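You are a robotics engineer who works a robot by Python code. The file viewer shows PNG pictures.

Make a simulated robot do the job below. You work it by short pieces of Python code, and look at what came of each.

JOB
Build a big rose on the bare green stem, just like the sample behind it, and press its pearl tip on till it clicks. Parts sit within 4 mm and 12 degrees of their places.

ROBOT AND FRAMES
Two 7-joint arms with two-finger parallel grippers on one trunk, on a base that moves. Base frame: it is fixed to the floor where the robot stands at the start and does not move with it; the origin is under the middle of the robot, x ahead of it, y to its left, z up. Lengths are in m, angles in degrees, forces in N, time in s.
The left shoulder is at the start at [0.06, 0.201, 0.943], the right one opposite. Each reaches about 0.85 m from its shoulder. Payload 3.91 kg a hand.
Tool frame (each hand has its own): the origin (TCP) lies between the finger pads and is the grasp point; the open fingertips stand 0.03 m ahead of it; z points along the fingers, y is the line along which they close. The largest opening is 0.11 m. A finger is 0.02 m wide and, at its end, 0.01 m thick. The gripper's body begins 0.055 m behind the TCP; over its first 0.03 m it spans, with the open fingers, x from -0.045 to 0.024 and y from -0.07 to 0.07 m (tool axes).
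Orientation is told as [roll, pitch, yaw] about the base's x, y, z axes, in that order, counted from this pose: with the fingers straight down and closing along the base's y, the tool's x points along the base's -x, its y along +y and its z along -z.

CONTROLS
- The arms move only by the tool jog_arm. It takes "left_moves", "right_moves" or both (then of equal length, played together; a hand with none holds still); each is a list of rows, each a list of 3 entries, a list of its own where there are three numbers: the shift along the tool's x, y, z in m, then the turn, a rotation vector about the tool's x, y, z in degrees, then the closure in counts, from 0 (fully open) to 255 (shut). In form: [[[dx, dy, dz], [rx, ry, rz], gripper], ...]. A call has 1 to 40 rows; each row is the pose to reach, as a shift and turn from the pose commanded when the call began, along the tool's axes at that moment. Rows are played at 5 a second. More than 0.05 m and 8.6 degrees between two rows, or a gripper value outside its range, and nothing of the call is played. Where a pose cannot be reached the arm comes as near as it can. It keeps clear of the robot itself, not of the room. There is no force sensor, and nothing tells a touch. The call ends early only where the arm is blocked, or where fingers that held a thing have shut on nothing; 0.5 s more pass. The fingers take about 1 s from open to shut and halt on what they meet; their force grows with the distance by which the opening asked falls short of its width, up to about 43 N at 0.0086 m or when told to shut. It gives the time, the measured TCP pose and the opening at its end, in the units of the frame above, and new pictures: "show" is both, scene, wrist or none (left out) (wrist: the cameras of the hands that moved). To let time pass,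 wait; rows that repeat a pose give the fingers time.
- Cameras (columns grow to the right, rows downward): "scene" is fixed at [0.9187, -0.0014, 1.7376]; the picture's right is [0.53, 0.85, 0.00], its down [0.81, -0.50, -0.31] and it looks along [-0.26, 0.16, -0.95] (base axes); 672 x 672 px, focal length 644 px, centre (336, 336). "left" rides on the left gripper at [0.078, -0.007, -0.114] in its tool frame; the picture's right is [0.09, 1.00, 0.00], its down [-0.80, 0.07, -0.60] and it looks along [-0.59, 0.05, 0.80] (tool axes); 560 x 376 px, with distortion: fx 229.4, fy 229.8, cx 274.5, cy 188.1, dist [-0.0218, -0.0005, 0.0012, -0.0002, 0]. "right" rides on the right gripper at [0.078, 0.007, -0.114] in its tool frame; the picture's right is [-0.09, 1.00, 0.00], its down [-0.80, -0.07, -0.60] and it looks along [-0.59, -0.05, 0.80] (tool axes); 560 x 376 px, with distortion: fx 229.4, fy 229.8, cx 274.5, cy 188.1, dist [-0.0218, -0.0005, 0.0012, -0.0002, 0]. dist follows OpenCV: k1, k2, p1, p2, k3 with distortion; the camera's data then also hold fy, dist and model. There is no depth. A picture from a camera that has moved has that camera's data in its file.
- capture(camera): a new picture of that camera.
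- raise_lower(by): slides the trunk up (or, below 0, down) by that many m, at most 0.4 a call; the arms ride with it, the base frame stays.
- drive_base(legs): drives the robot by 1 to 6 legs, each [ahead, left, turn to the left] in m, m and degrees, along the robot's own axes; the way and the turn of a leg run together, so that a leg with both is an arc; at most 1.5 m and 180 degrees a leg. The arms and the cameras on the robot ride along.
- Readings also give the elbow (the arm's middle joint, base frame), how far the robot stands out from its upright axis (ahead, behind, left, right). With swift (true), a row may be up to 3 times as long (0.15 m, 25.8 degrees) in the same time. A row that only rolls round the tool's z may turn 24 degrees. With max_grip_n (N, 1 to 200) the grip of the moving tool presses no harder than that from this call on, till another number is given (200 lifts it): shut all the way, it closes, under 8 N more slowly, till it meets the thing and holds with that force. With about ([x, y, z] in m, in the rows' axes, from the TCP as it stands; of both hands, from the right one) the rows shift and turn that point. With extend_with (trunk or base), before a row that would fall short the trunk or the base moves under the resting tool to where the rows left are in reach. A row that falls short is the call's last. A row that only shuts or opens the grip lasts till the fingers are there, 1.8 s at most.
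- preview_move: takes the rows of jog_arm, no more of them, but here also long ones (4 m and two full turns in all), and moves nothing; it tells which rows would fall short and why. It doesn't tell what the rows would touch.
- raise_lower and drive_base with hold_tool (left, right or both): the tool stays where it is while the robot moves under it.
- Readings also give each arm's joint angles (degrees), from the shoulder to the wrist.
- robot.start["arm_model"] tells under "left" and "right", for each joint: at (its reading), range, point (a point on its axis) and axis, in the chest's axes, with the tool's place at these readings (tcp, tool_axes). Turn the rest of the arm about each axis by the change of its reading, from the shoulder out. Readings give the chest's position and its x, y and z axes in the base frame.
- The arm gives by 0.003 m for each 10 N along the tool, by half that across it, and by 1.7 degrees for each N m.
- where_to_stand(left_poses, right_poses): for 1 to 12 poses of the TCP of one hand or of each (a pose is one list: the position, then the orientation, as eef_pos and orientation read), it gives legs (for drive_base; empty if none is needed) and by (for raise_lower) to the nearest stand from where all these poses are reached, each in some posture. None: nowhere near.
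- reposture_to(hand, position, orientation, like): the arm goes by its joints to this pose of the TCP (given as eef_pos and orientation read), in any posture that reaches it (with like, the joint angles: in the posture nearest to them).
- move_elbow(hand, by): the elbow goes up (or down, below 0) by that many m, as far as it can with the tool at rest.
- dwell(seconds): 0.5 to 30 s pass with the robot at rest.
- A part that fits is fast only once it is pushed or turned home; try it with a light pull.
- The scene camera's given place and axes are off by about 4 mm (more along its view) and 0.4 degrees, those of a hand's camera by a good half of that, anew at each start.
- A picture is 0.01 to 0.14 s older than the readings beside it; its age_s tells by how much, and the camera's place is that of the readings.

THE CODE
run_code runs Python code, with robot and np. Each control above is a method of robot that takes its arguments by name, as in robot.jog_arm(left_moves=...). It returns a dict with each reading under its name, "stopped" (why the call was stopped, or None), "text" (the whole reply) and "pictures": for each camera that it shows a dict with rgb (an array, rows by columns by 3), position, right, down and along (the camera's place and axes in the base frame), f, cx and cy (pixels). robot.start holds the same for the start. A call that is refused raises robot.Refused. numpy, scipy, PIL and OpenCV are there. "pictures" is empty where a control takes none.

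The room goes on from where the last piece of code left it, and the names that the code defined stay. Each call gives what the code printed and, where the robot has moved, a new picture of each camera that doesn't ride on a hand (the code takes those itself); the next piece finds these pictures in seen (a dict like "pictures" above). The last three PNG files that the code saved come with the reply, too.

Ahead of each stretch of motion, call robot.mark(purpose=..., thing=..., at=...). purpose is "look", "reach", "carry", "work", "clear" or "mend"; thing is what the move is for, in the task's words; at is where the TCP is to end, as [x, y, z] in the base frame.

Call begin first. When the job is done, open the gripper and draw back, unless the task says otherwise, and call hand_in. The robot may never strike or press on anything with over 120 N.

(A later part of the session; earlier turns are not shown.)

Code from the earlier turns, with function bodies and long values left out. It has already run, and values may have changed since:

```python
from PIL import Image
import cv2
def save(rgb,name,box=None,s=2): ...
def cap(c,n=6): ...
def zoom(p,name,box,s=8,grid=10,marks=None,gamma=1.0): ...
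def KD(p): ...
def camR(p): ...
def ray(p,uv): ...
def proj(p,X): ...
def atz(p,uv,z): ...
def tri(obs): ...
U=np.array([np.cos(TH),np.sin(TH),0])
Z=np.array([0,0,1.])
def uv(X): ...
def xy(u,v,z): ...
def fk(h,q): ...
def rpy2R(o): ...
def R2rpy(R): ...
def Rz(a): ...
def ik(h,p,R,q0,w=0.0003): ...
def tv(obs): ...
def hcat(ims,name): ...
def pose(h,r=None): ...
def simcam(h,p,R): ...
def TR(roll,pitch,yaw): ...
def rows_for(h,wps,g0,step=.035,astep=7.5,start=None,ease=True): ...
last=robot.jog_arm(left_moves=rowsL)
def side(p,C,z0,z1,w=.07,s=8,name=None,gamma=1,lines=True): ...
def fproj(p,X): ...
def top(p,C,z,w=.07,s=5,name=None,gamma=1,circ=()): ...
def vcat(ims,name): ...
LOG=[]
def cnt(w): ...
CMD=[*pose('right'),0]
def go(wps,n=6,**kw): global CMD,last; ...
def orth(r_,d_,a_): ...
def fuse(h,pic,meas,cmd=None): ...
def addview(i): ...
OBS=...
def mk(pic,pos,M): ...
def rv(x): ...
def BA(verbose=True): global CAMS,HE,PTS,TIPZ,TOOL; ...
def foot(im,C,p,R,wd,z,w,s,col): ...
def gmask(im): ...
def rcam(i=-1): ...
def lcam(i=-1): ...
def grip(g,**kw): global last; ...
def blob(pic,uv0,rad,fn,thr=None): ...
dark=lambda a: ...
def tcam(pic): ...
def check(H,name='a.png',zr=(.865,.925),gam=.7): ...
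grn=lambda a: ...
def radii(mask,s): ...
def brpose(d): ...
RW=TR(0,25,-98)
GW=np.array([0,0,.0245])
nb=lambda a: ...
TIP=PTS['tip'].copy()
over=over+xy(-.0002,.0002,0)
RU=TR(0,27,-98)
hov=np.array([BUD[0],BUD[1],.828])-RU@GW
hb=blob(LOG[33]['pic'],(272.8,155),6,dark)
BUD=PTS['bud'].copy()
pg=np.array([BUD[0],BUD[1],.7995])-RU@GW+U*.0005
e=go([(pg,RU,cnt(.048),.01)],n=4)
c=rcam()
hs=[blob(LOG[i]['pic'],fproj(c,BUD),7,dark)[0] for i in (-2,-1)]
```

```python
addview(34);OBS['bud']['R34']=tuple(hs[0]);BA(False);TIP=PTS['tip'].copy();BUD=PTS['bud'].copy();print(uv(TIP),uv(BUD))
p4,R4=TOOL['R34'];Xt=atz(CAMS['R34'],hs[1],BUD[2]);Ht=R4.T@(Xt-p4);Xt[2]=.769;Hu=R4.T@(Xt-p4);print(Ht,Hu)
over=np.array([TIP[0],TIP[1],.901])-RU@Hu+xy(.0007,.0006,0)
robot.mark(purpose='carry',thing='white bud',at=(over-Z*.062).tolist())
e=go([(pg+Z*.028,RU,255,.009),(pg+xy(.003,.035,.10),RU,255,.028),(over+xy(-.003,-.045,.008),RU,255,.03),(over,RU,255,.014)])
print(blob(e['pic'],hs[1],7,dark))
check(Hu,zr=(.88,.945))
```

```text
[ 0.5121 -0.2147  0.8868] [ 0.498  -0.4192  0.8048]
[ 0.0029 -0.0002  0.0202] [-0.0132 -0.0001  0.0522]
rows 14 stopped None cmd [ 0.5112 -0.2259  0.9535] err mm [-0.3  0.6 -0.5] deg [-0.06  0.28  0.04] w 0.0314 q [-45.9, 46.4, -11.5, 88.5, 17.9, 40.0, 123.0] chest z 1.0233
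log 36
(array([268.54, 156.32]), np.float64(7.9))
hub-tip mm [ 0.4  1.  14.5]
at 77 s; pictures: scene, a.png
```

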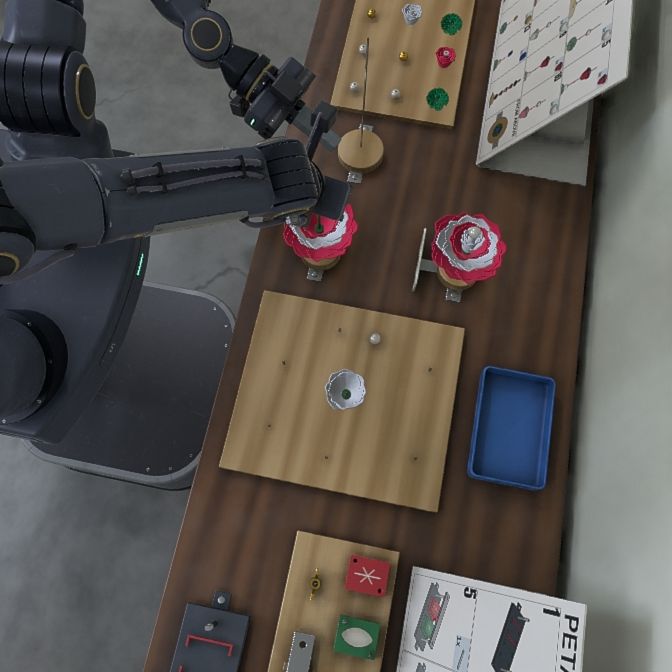

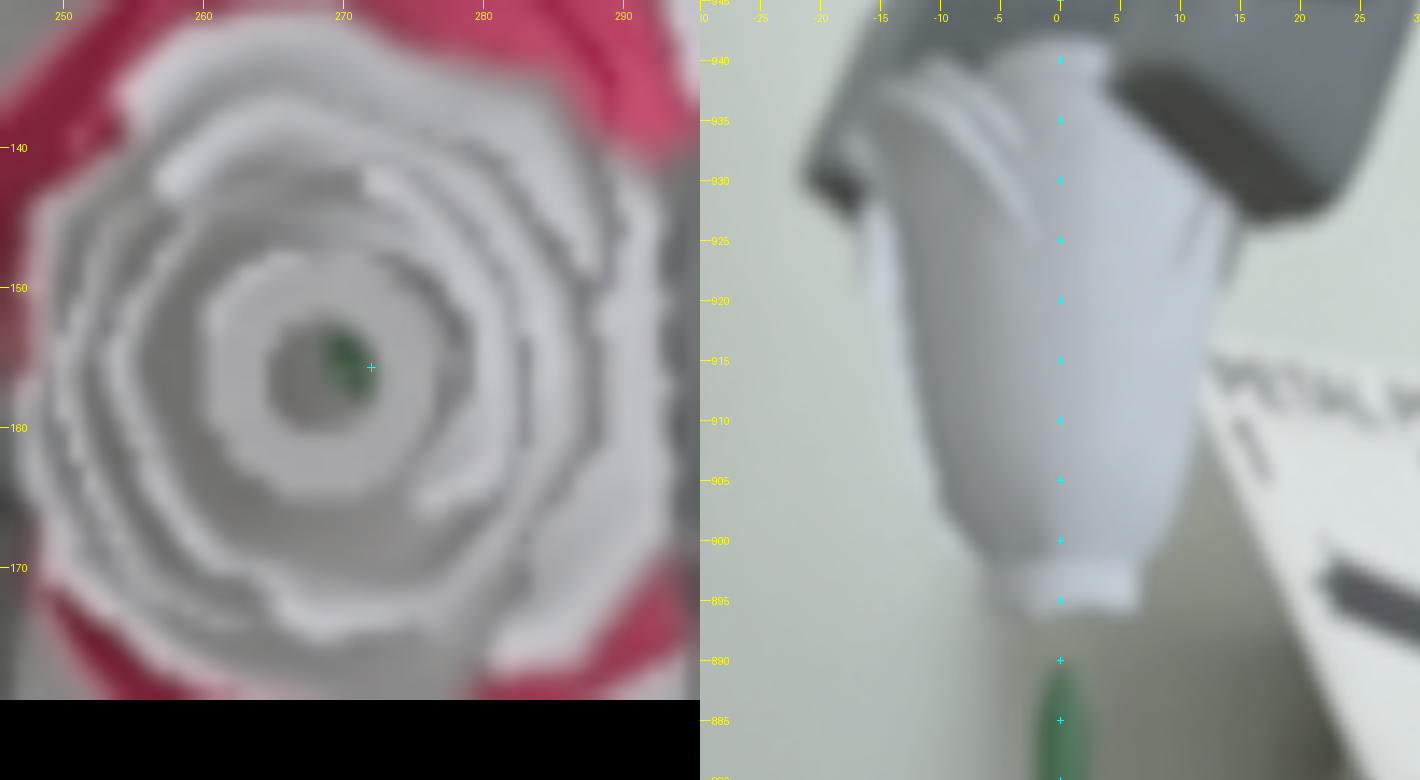

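```python
over=over+xy(.0002,0,0)
e=go([(over-Z*.016,RU,255,.005),(over-Z*.061,RU,255,.008)])
hcat([zoom(e['pic'],None,(220,105,320,205),6.5),side(lcam(),TIP,.83,.91,.05,8)],'a.png')
```

```text
rows 9 stopped None cmd [ 0.5114 -0.2259  0.8925] err mm [-0.  -0.   3.4] deg [0.14 0.25 0.14] w 0.0314 q [-42.3, 51.8, -8.9, 91.3, 20.0, 31.6, 118.3] chest z 1.0232
log 37
at 80 s; pictures: scene, a.png
```

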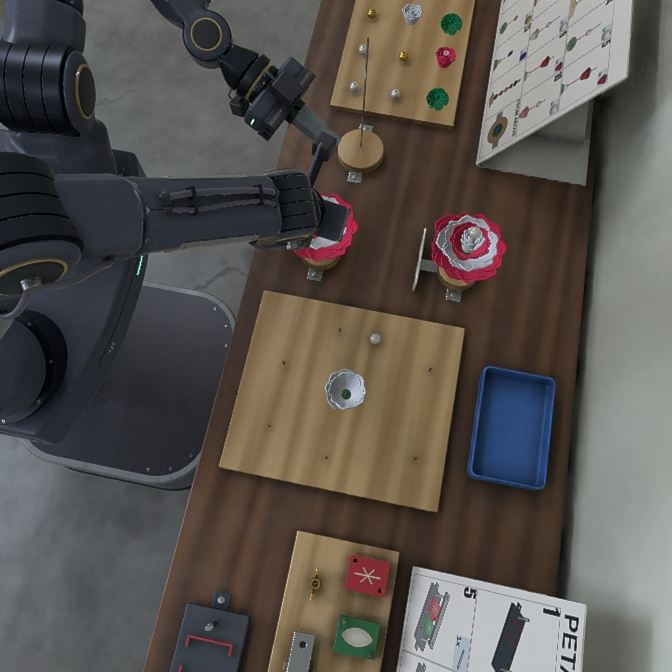

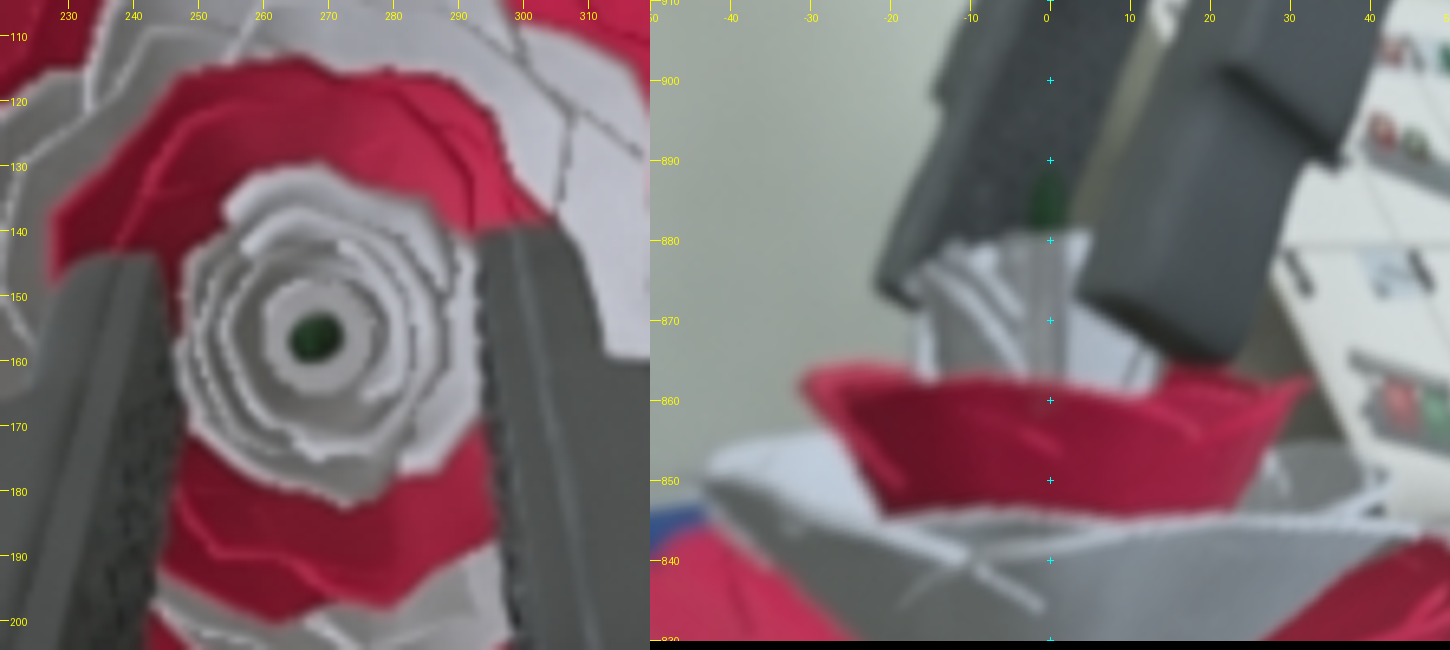

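```python
robot.mark(purpose='clear',thing='white bud',at=(CMD[0]+xy(-.003,-.018,.03)).tolist())
grip(cnt(.046))
PE=PTS['pearl'].copy();print(uv(PE));RE=TR(0,0,-50);GE=np.array([0,0,.0235])
hov=np.array([PE[0],PE[1],.797])-RE@GE
robot.mark(purpose='reach',thing='pearl tip',at=(hov-Z*.026).tolist())
e=go([(CMD[0]+xy(-.003,-.018,.032),RU,cnt(.046),.018),(xy(.59,-.315,.90),TR(0,8,-66),cnt(.04),.035),(hov,RE,cnt(.034),.025)])
c=rcam()
zoom(c,'a.png',(215,95,330,195),10,marks=fproj(c,np.array([PE])))
hcat([side(lcam(),TIP,.785,.905,.07,5.5),side(lcam(),PTS['samppearl'],.785,.905,.07,5.5)],'b.png')
```

```text
w 0.0462 stopped None err [ 0.4 -0.3  3.2]
log 38
[ 0.63   -0.3527  0.7715]
rows 11 stopped None cmd [ 0.63   -0.3527  0.8205] err mm [-0.4 -0.8  0.6] deg [ 0.06 -0.08  0.1 ] w 0.0345 q [-29.9, 67.0, -12.3, 66.0, -8.2, 56.0, 79.7] chest z 1.0229
log 39
at 83 s; pictures: scene, a.png, b.png
```

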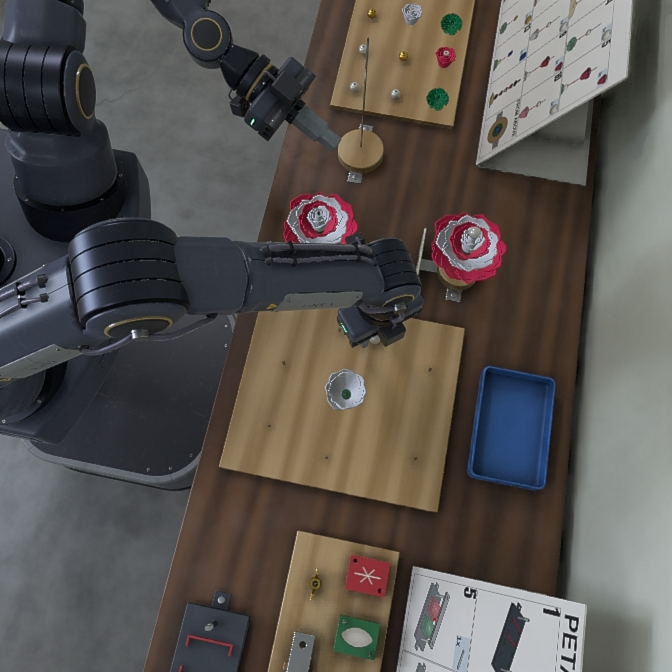

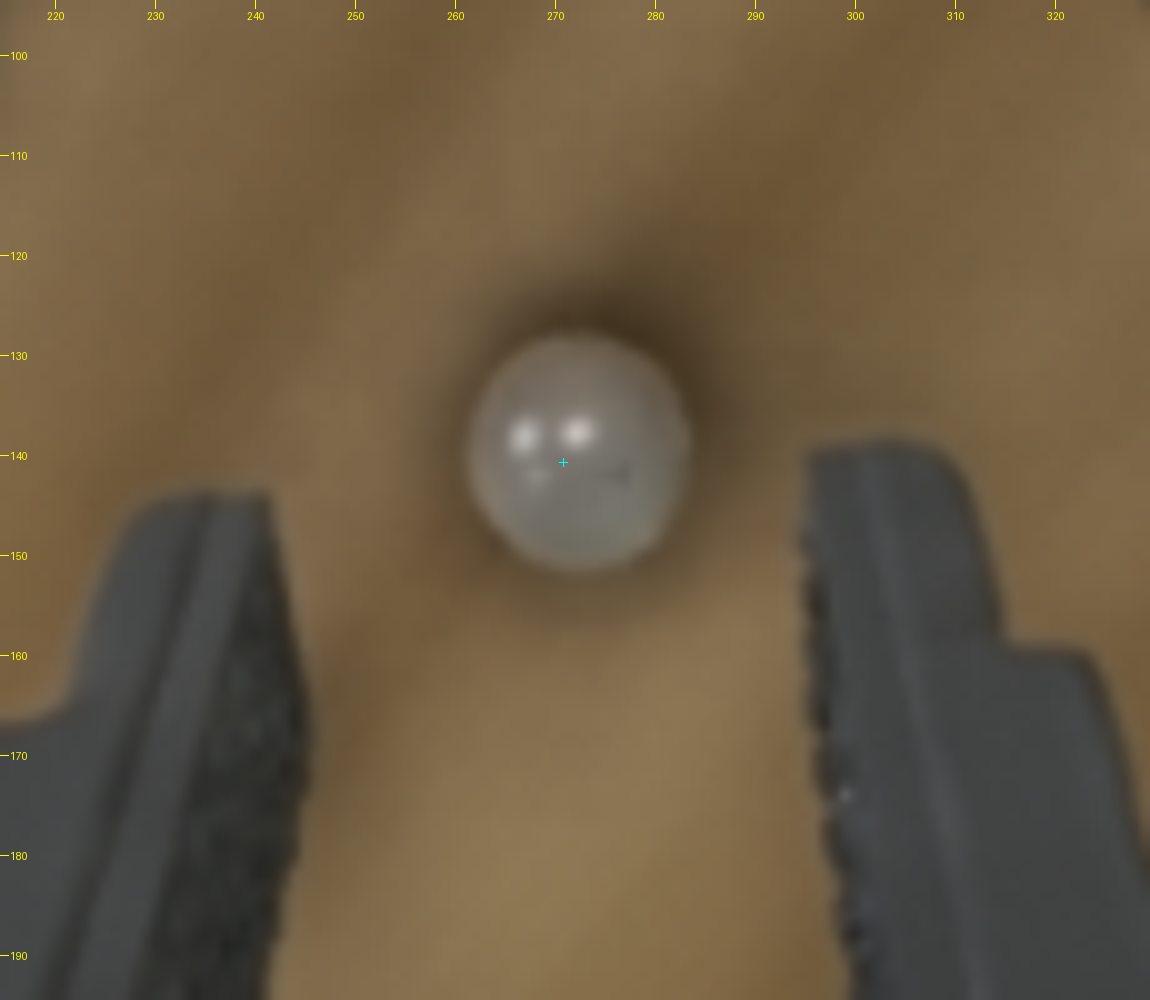

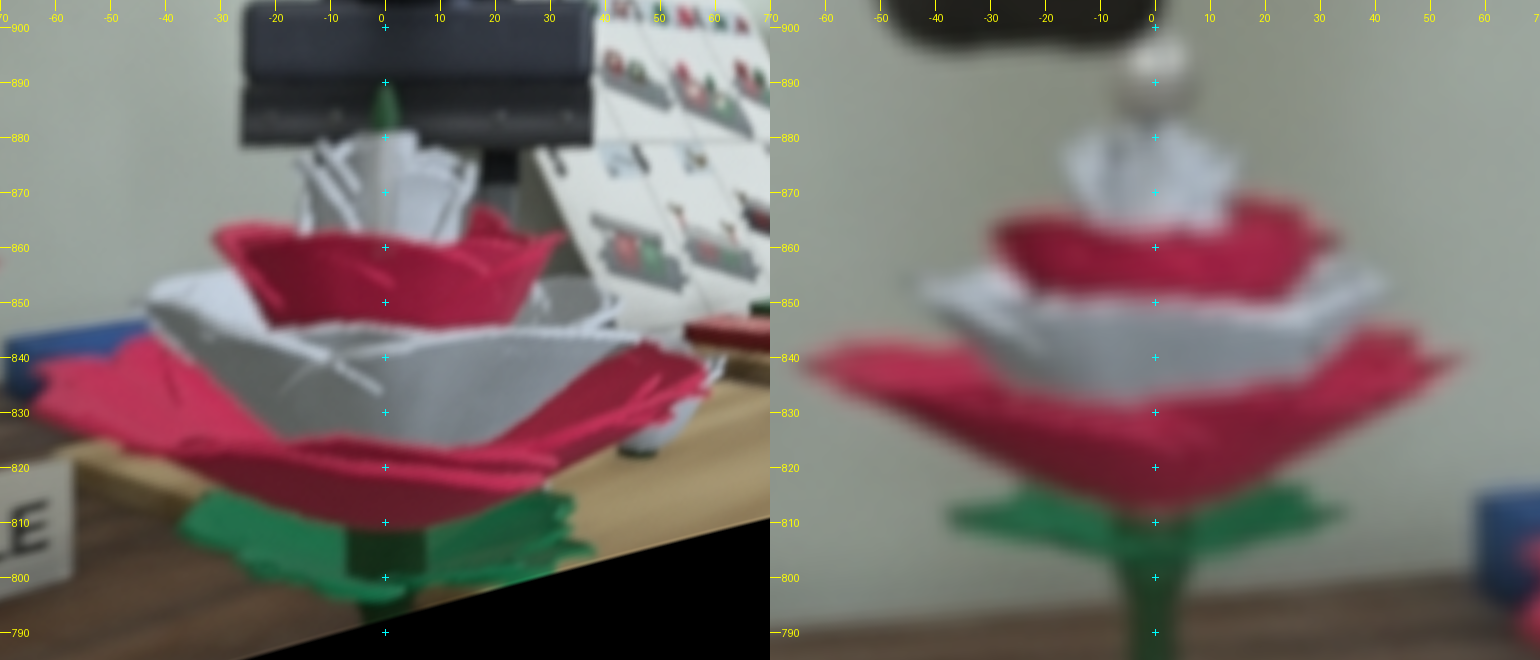

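```python
addview(39);OBS['pearl']['R39']=(272.3,139.5);BA(False);PE=PTS['pearl'].copy();print(uv(PE),uv(TOOL['R39'][0]-CMD[0]))
GE=np.array([0,0,.022])
pg=PE-RE@GE-(TOOL['R39'][0]-CMD[0])*[1,1,0]-Z*.0004
e=go([(pg,RE,cnt(.03),.009)],n=5)
zoom(rcam(),'a.png',(235,125,305,190),14,marks=fproj(tcam(e['pic']),np.array([GE])),gamma=.7)
```

```text
[ 0.6301 -0.3522  0.7709] [-0.0007 -0.0013  0.0007]
rows 4 stopped None cmd [ 0.6308 -0.351   0.7925] err mm [-0.5 -0.5  0.8] deg [0.02 0.28 0.  ] w 0.0315 q [-29.2, 70.3, -12.4, 65.0, -8.1, 53.8, 79.8] chest z 1.0229
log 40
at 84 s; pictures: scene, a.png
```

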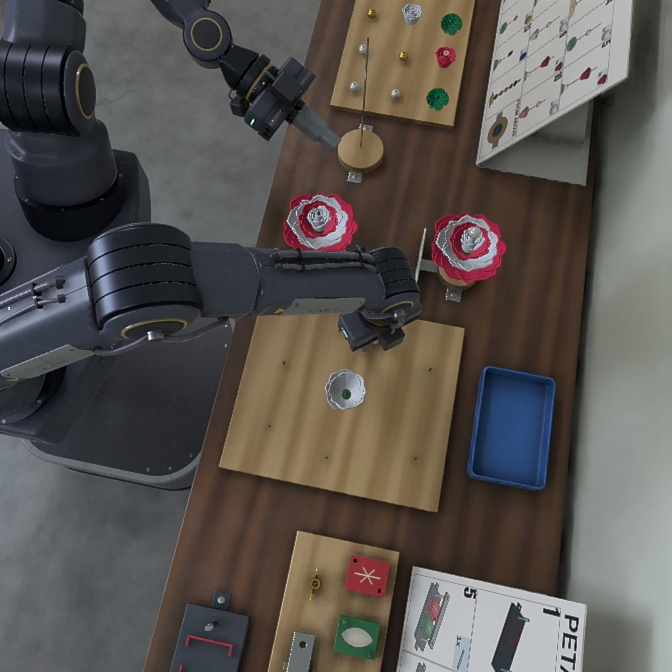

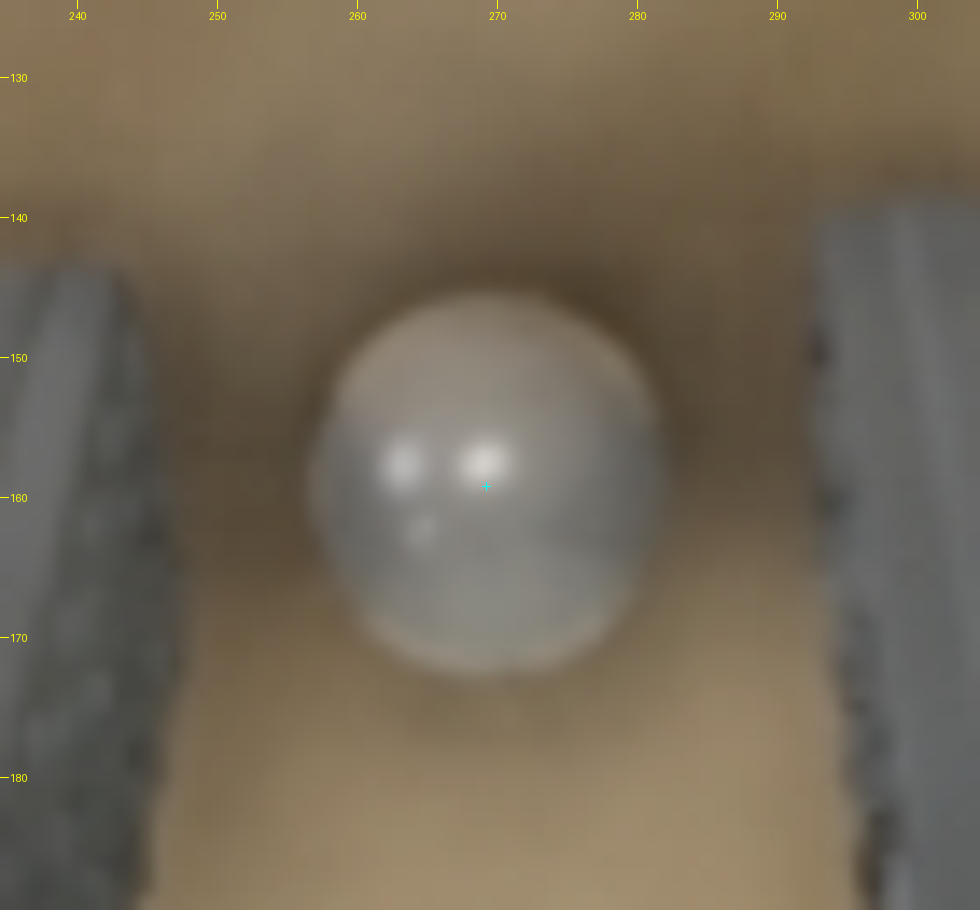

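```python
grip(255,max_grip_n=35)
assert last['right_gripper_width']>.011
addview(40);OBS['pearl']['R40']=(269.3,159.1);BA(False);TIP=PTS['tip'].copy()
over=np.array([TIP[0],TIP[1],.918])-RE@GE+xy(.0007,.0008,0)
robot.mark(purpose='carry',thing='pearl tip',at=(over-Z*.027).tolist())
e=go([(pg+Z*.026,RE,255,.009),(pg+xy(-.03,.035,.11),RE,255,.028),(over+xy(.022,-.026,.004),RE,255,.03),(over,RE,255,.014)],n=8)
hcat([zoom(LOG[-2]['pic'],None,(235,110,305,185),10,gamma=.7,marks=fproj(tcam(e['pic']),np.array([GE]))),zoom(rcam(),None,(235,110,305,185),10,gamma=.7,marks=np.r_[fproj(tcam(e['pic']),np.array([GE])),fproj(rcam(),np.array([TIP,TIP-Z*.0058]))])],'a.png')
side(lcam(),TIP,.87,.94,.03,14,'b.png',gamma=.7)
```

```text
w 0.0158 stopped None err [-0.9  0.6  0.6]
log 41
rows 13 stopped None cmd [ 0.5128 -0.2135  0.94  ] err mm [-0.4 -0.2 -0.2] deg [-0.27  0.17 -0.  ] w 0.0158 q [-51.4, 59.8, -11.0, 66.5, -5.0, 68.5, 97.4] chest z 1.0229
log 42
at 88 s; pictures: scene, a.png, b.png
```

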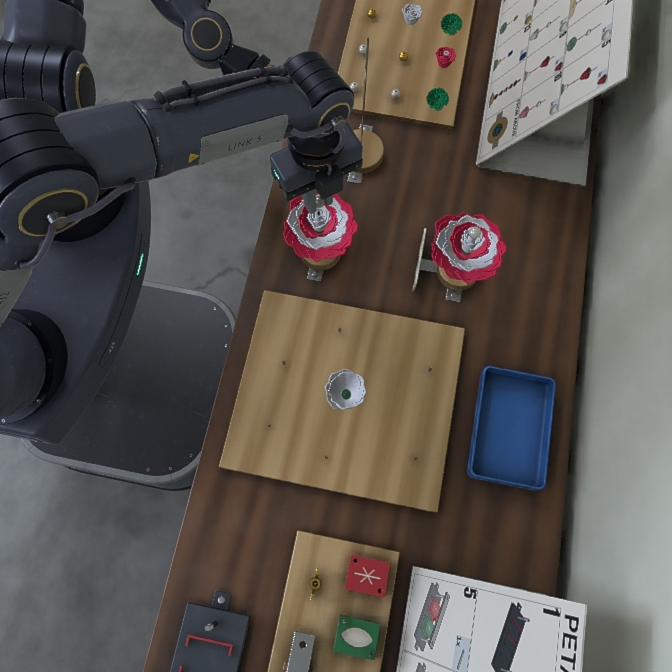

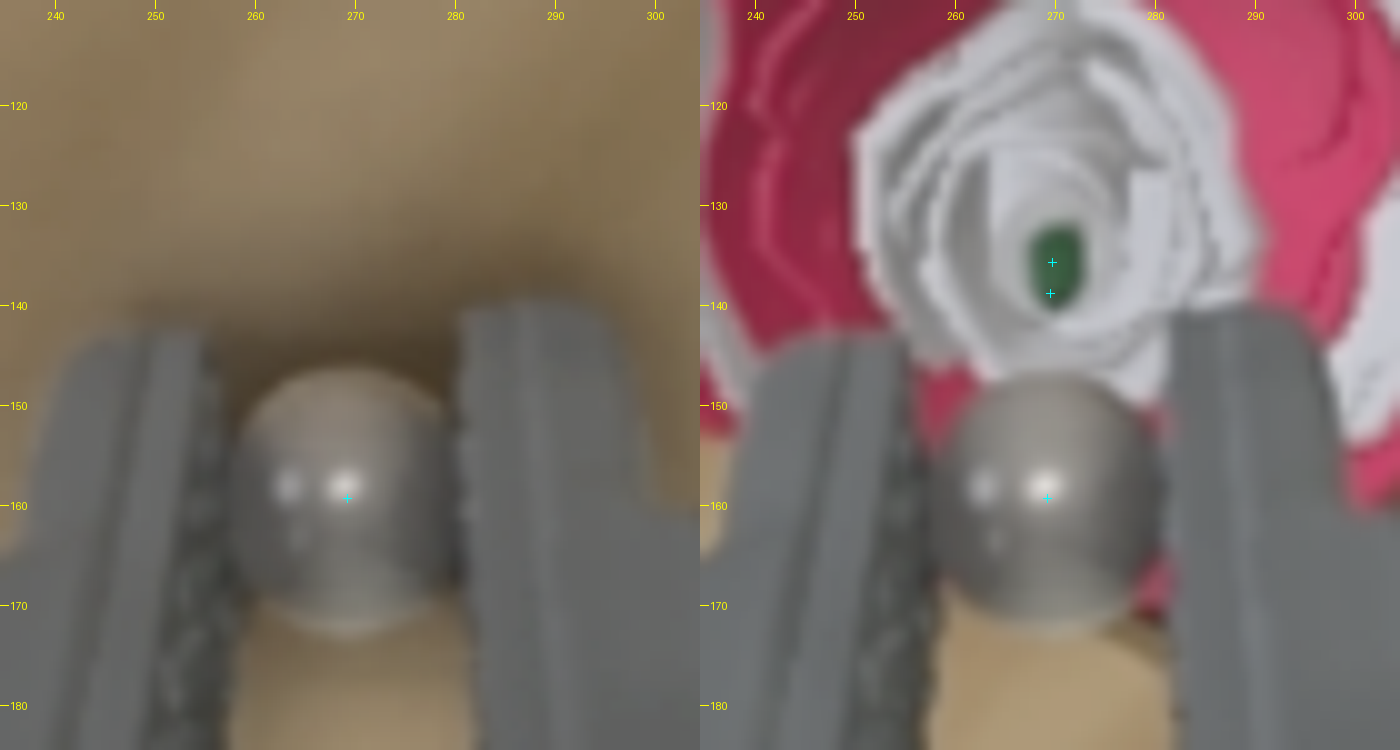

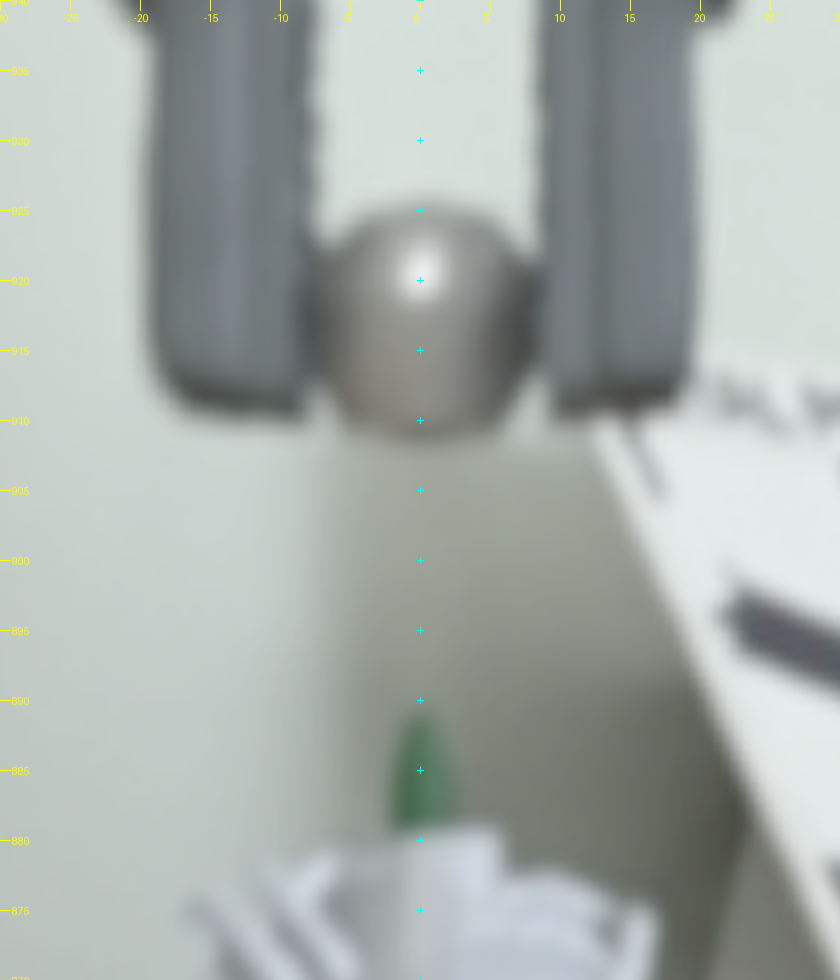

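```python
c=rcam()
Xp=atz(c,(269.2,160.0),.9172)
for px,z in [((270.2,134.6),.8807),((269.9,139.5),.8882)]:
    d=uv(Xp-atz(c,px,z))*1000;print(d,'lateral',d[:2]@[-.73,-.68],'depth',d[:2]@[.68,-.73])
print(uv(Xp-TIP)*1000)
S4=cap('scene',8);S4=mk(S4,CAMS['S']['position'],camR(CAMS['S']))
zoom(S4,'a.png',(295,180,345,235),16,marks=fproj(S4,np.array([Xp,TIP])),gamma=.7)
```

```text
[ 1.2078 -1.7788 36.5   ] lateral 0.3278690027226678 depth 2.119799768439509
[ 0.8699 -1.1206 29.    ] lateral 0.12699808498636403 depth 1.409531505692941
[ 0.9447 -0.7112 30.8638]
at 88 s; pictures: a.png
```

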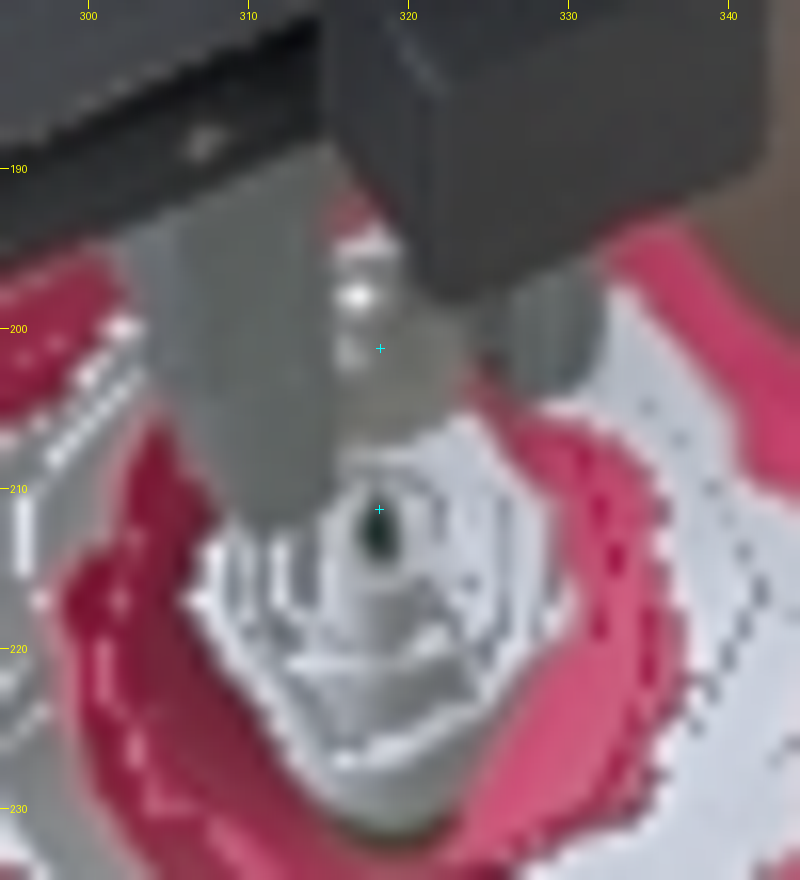

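```python
lc=mk(cap('left',16),CAMS['L2']['position'],camR(CAMS['L2']));c=rcam();rc_=mk(cap('right',16),c['position'],camR(c))
a=side(lc,TIP,.875,.93,.014,24,gamma=.8)
b=zoom(rc_,None,(252,122,288,177),24,grid=2,gamma=.8)
hcat([a,b],'a.png')
col=rc_['rgb'][124:178,269:271].astype(float).mean(1)
for i,v in enumerate(col): print(124+i,v.round().astype(int),end=' | ')
```

```text
124 [150 151 157] | 125 [163 164 170] | 126 [156 158 164] | 127 [146 148 153] | 128 [146 146 150] | 129 [146 146 150] | 130 [146 146 148] | 131 [137 140 139] | 132 [ 96 106  98] | 133 [49 68 52] | 134 [33 58 37] | 135 [32 60 38] | 136 [34 62 39] | 137 [36 64 40] | 138 [38 63 42] | 139 [38 58 43] | 140 [62 74 66] | 141 [115 120 120] | 142 [140 141 144] | 143 [140 141 146] | 144 [142 142 147] | 145 [146 146 148] | 146 [140 139 140] | 147 [117 114 111] | 148 [107 102  96] | 149 [110 106  99] | 150 [114 108 102] | 151 [115 110 104] | 152 [116 112 106] | 153 [116 112 106] | 154 [118 114 108] | 155 [122 118 112] | 156 [134 130 124] | 157 [166 162 157] | 158 [194 189 184] | 159 [170 166 162] | 160 [129 126 121] | 161 [104 101  96] | 162 [94 92 88] | 163 [88 86 82] | 164 [85 83 79] | 165 [86 84 80] | 166 [87 86 81] | 167 [90 89 84] | 168 [92 91 84] | 169 [97 96 88] | 170 [99 98 89] | 171 [105 102  92] | 172 [122 114 100] | 173 [133 120  97] | 174 [134 114  84] | 175 [136 113  80] | 176 [140 116  81] | 177 [141 117  82] |
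at 88 s; pictures: a.png
```

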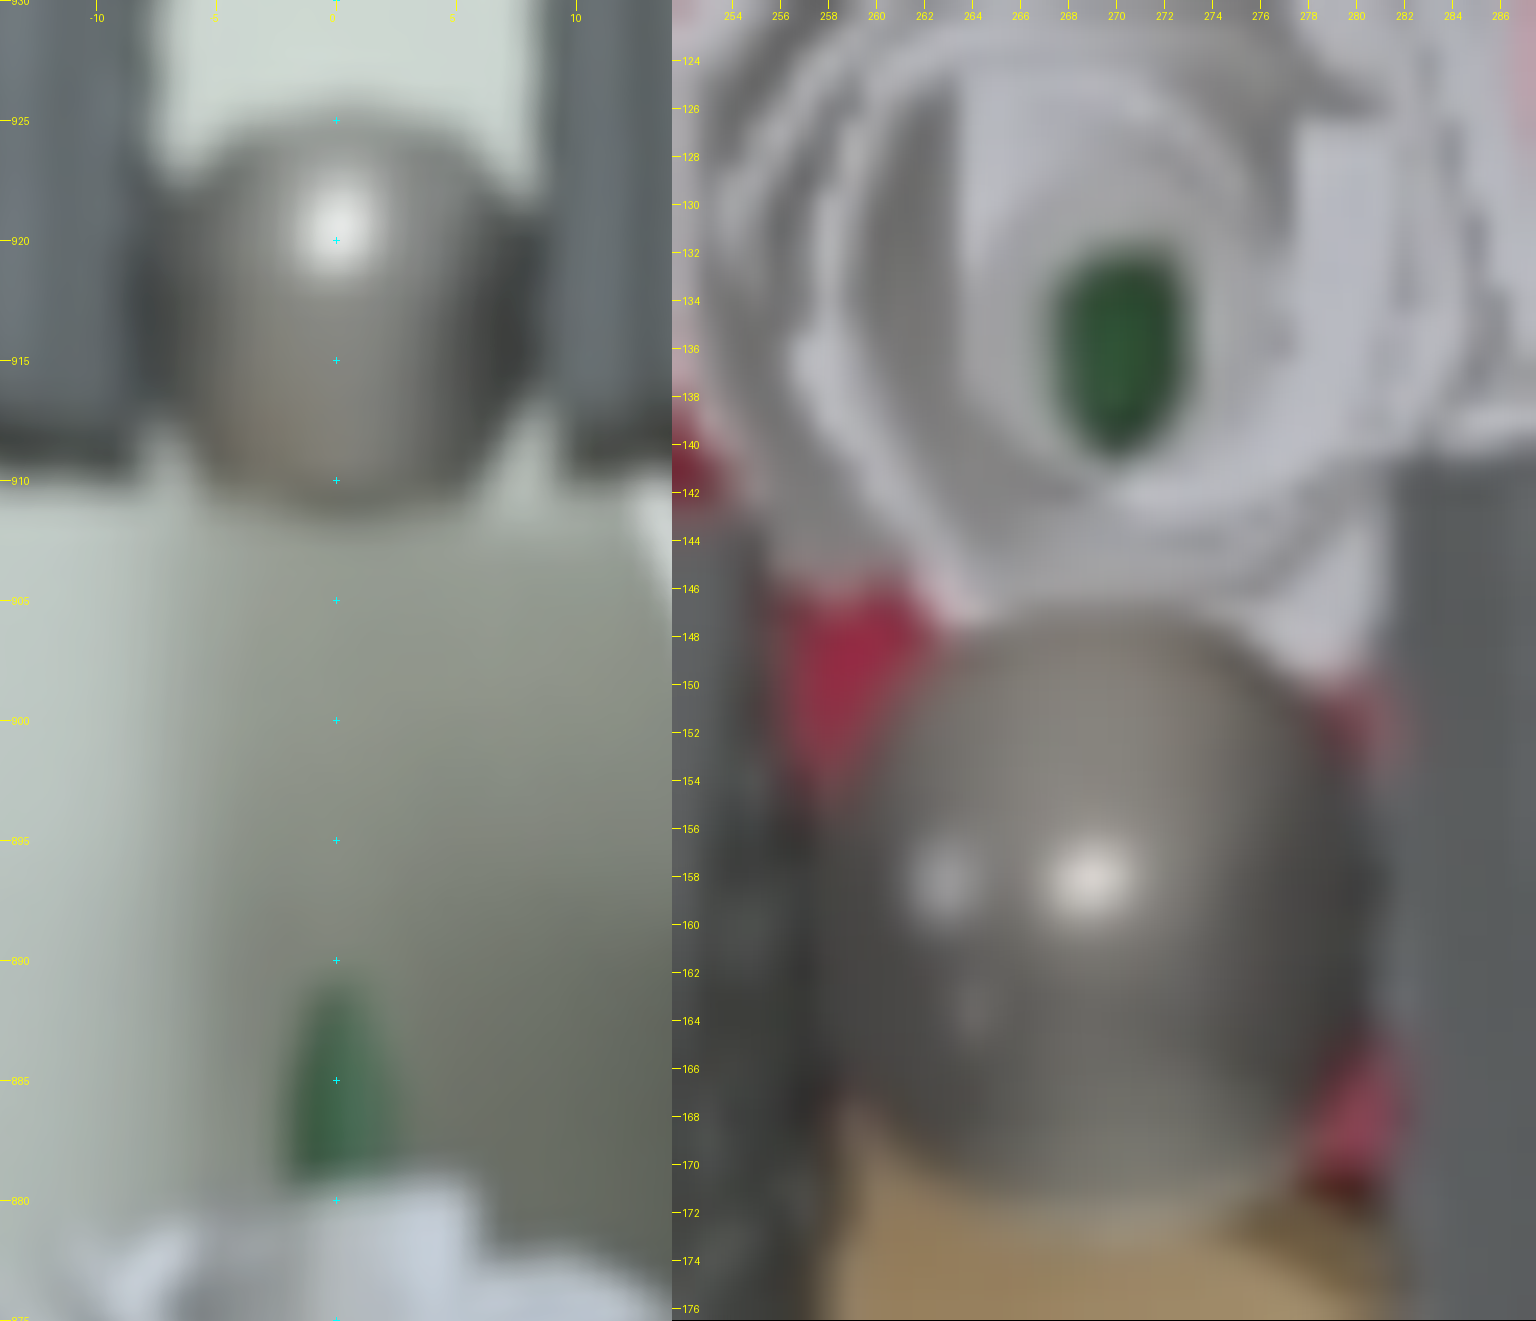

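```python
over=over+xy(-.0005,.0010,0)
e=go([(over-Z*.014,RE,255,.007),(over-Z*.0245,RE,255,.004)],n=8)
def pcheck(idx,name='a.png'):
    vcat([hcat([zoom(rcam(i),None,(240,125,300,185),8,gamma=.7,marks=[(269.2,159.9)]) for i in idx],None),hcat([side(lcam(i),TIP,.865,.91,.02,12,gamma=.8) for i in idx],None)],name)
pcheck([-2,-1])
```

```text
rows 5 stopped None cmd [ 0.5123 -0.2125  0.9155] err mm [-0.6 -0.5  2.7] deg [-0.21  0.09 -0.  ] w 0.0158 q [-51.1, 61.5, -11.1, 67.9, -4.9, 65.5, 97.5] chest z 1.0239
log 43
at 89 s; pictures: scene, a.png
```

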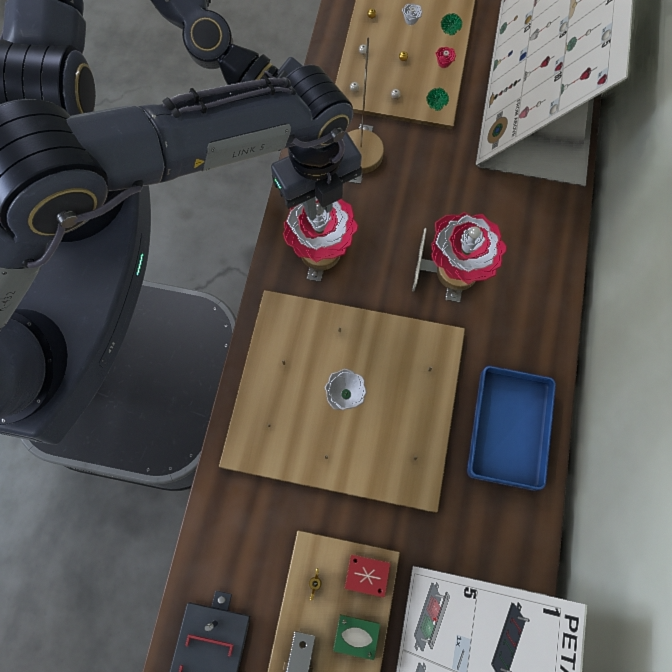

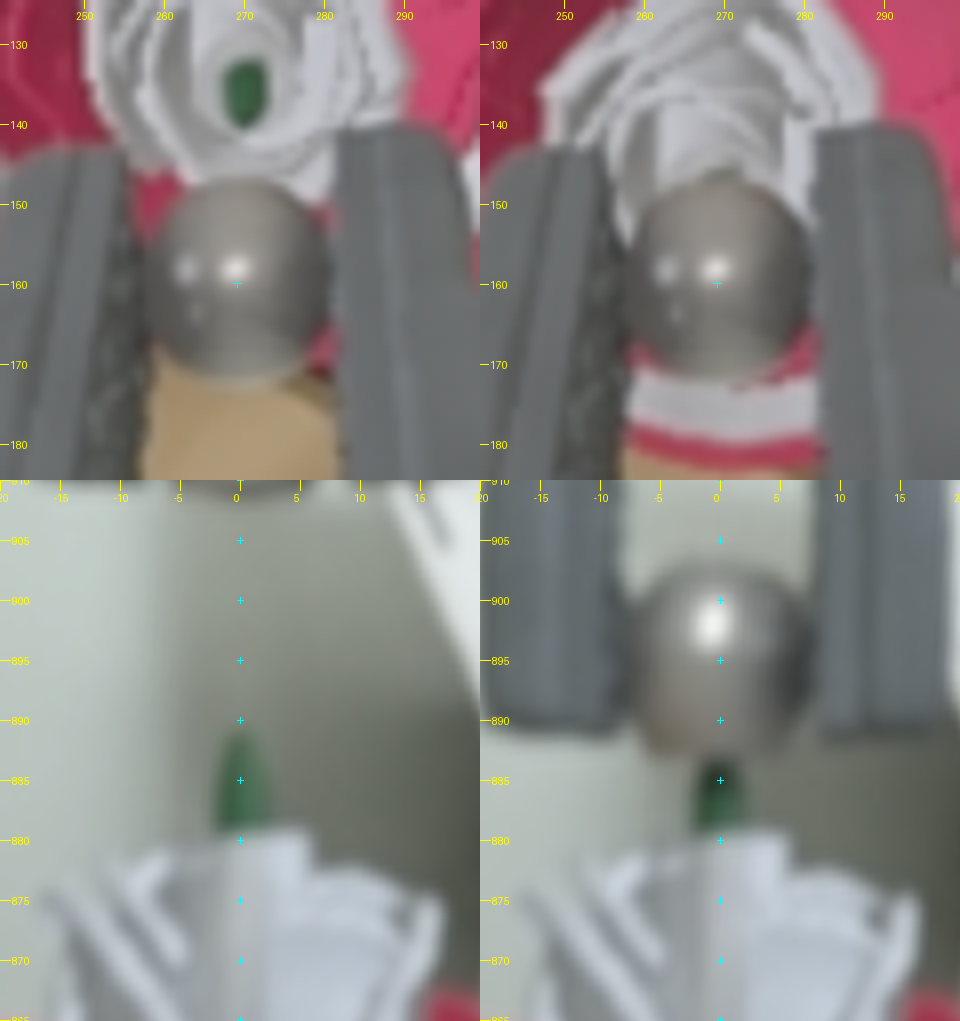

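```python
def zshift(i,j,box=(.008,.021)):
    # vertical shift of the fingers between two side pictures
    def prof(k):
        a=np.asarray(side(lcam(k),TIP,.872,.935,.03,10,lines=False)).astype(float).mean(-1)
        out=[]
        for sl in (slice(150,190),slice(410,450)):
            p=a[:,sl].mean(1);g=np.gradient(cv2.GaussianBlur(p[:,None],(1,0),sigmaX=0,sigmaY=3)[:,0]) if False else np.gradient(np.convolve(p,np.ones(9)/9,'same'))
            zc=LOG[k]['cmd'][0][2]-.029;k0=int((.935-zc)*1e4);lo,hi=max(30,k0-90),min(len(g)-10,k0+25)
            out.append(.935-(lo+np.argmax(g[lo:hi]))/1e4)
        return np.array(out)
    return prof(i),prof(j)
print(zshift(42,43))
c42=rcam(42)
c43=mk(LOG[43]['pic'],c42['position']+xy(-.0005,.001,-.0225),camR(c42))
A=top(c42,TIP,.876,.03,12);B=top(c43,TIP,.876,.03,12)
A2=top(c42,TIP,.862,.036,10);B2=top(c43,TIP,.862,.036,10)
def ov(A,B):
    a=np.asarray(A.convert('L'));b=np.asarray(B.convert('L'));return Image.fromarray(np.dstack([a,b,b]))
hcat([ov(A,B),ov(A2,B2)],'a.png')
```

```text
(array([0.91  , 0.9101]), array([0.8885, 0.8882]))
at 89 s; pictures: a.png
```

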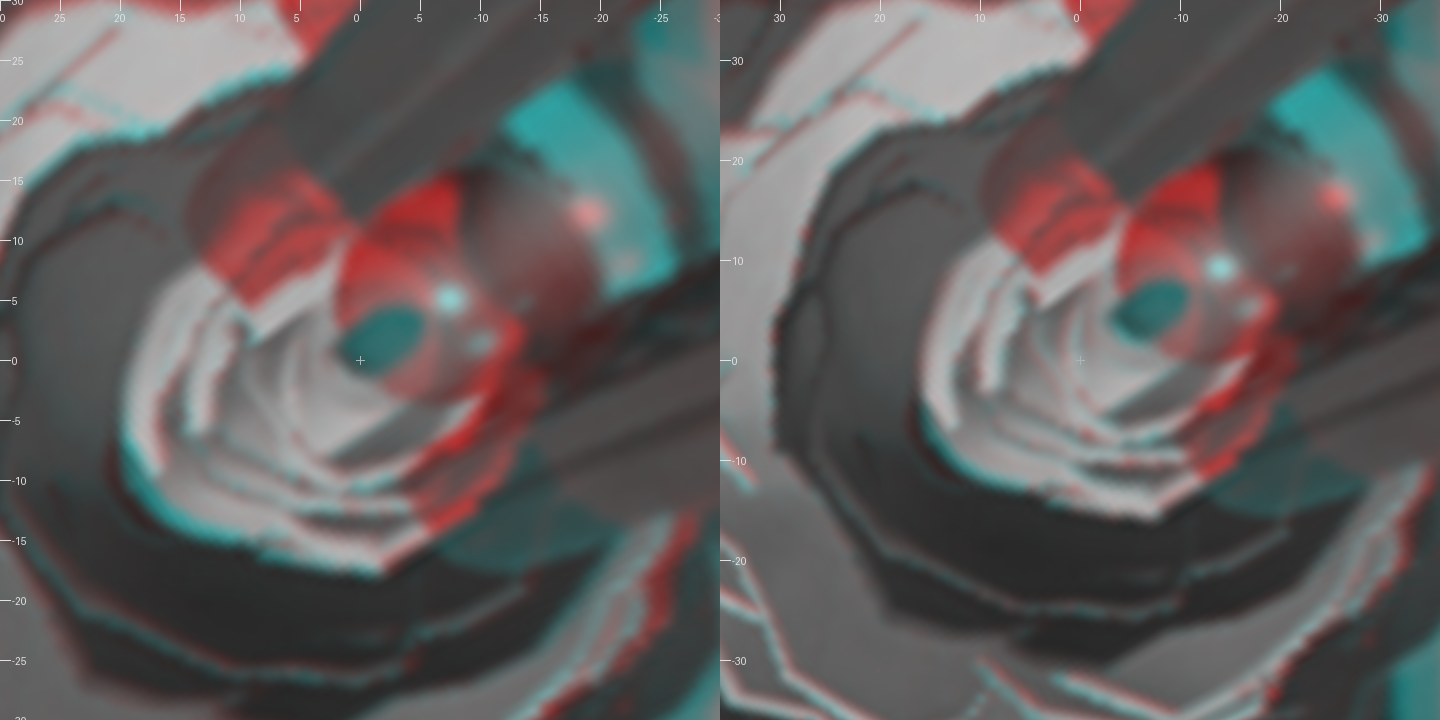

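```python
t_=over-Z*.0315
robot.mark(purpose='work',thing='pearl tip',at=t_.tolist())
e=go([(t_,RE,255,.002)],n=8)
pcheck([42,43,-1])
```

```text
rows 4 stopped None cmd [ 0.5123 -0.2125  0.9085] err mm [-0.   1.4  3.6] deg [-0.27  0.17 -0.  ] w 0.0158 q [-50.9, 62.1, -11.1, 67.9, -4.9, 64.8, 97.5] chest z 1.0238
log 44
at 90 s; pictures: scene, a.png
```

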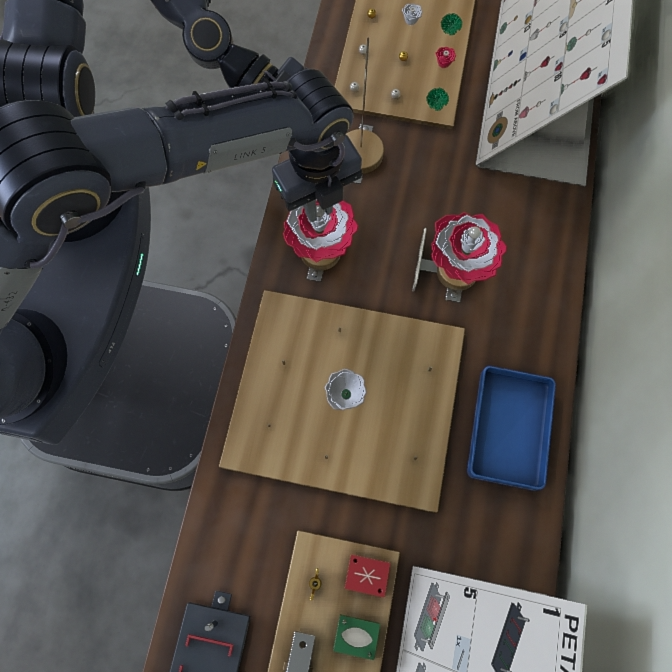

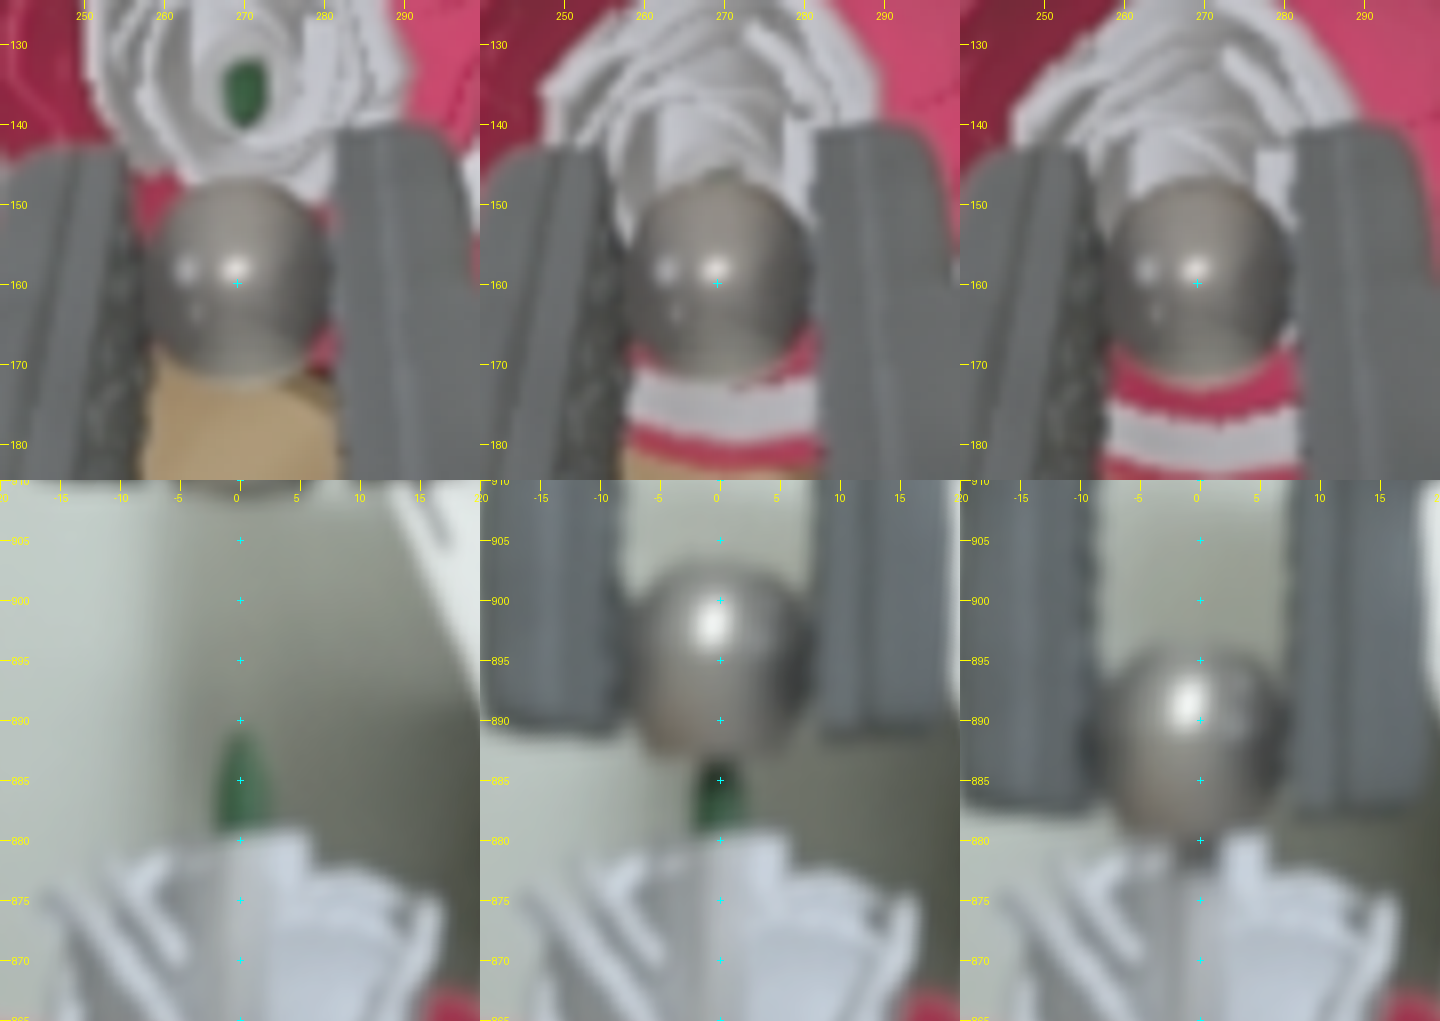

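```python
def hl(i):
    a=LOG[i]['left']['rgb'].astype(float).mean(-1);u0,v0=fproj(lcam(i),np.array([TIP[0],TIP[1],.893])).round().astype(int)
    w=a[v0-8:v0+3,u0-5:u0+7];m=np.clip(w-(w.max()-30),0,None);yy,xx=np.mgrid[v0-8:v0+3,u0-5:u0+7]
    px=np.array([(m*xx).sum(),(m*yy).sum()])/m.sum();o,d=ray(lcam(i),px);t=((TIP-o)[:2]@d[:2])/(d[:2]@d[:2]);return px.round(2),round((o+t*d)[2],4)
t_=over-Z*.0355
robot.mark(purpose='work',thing='pearl tip',at=t_.tolist())
e=go([(t_,RE,255,.0015)],n=8)
print(hl(44),hl(-1))
pcheck([44,-1])
```

```text
rows 3 stopped None cmd [ 0.5123 -0.2125  0.9045] err mm [0.1 1.3 7.6] deg [-0.13  0.15  0.  ] w 0.0158 q [-50.8, 62.1, -11.1, 68.0, -4.9, 64.6, 97.5] chest z 1.0242
log 45
(array([147.45, 134.98]), np.float64(0.8913)) (array([147.52, 134.87]), np.float64(0.8912))
at 91 s; pictures: scene, a.png
```

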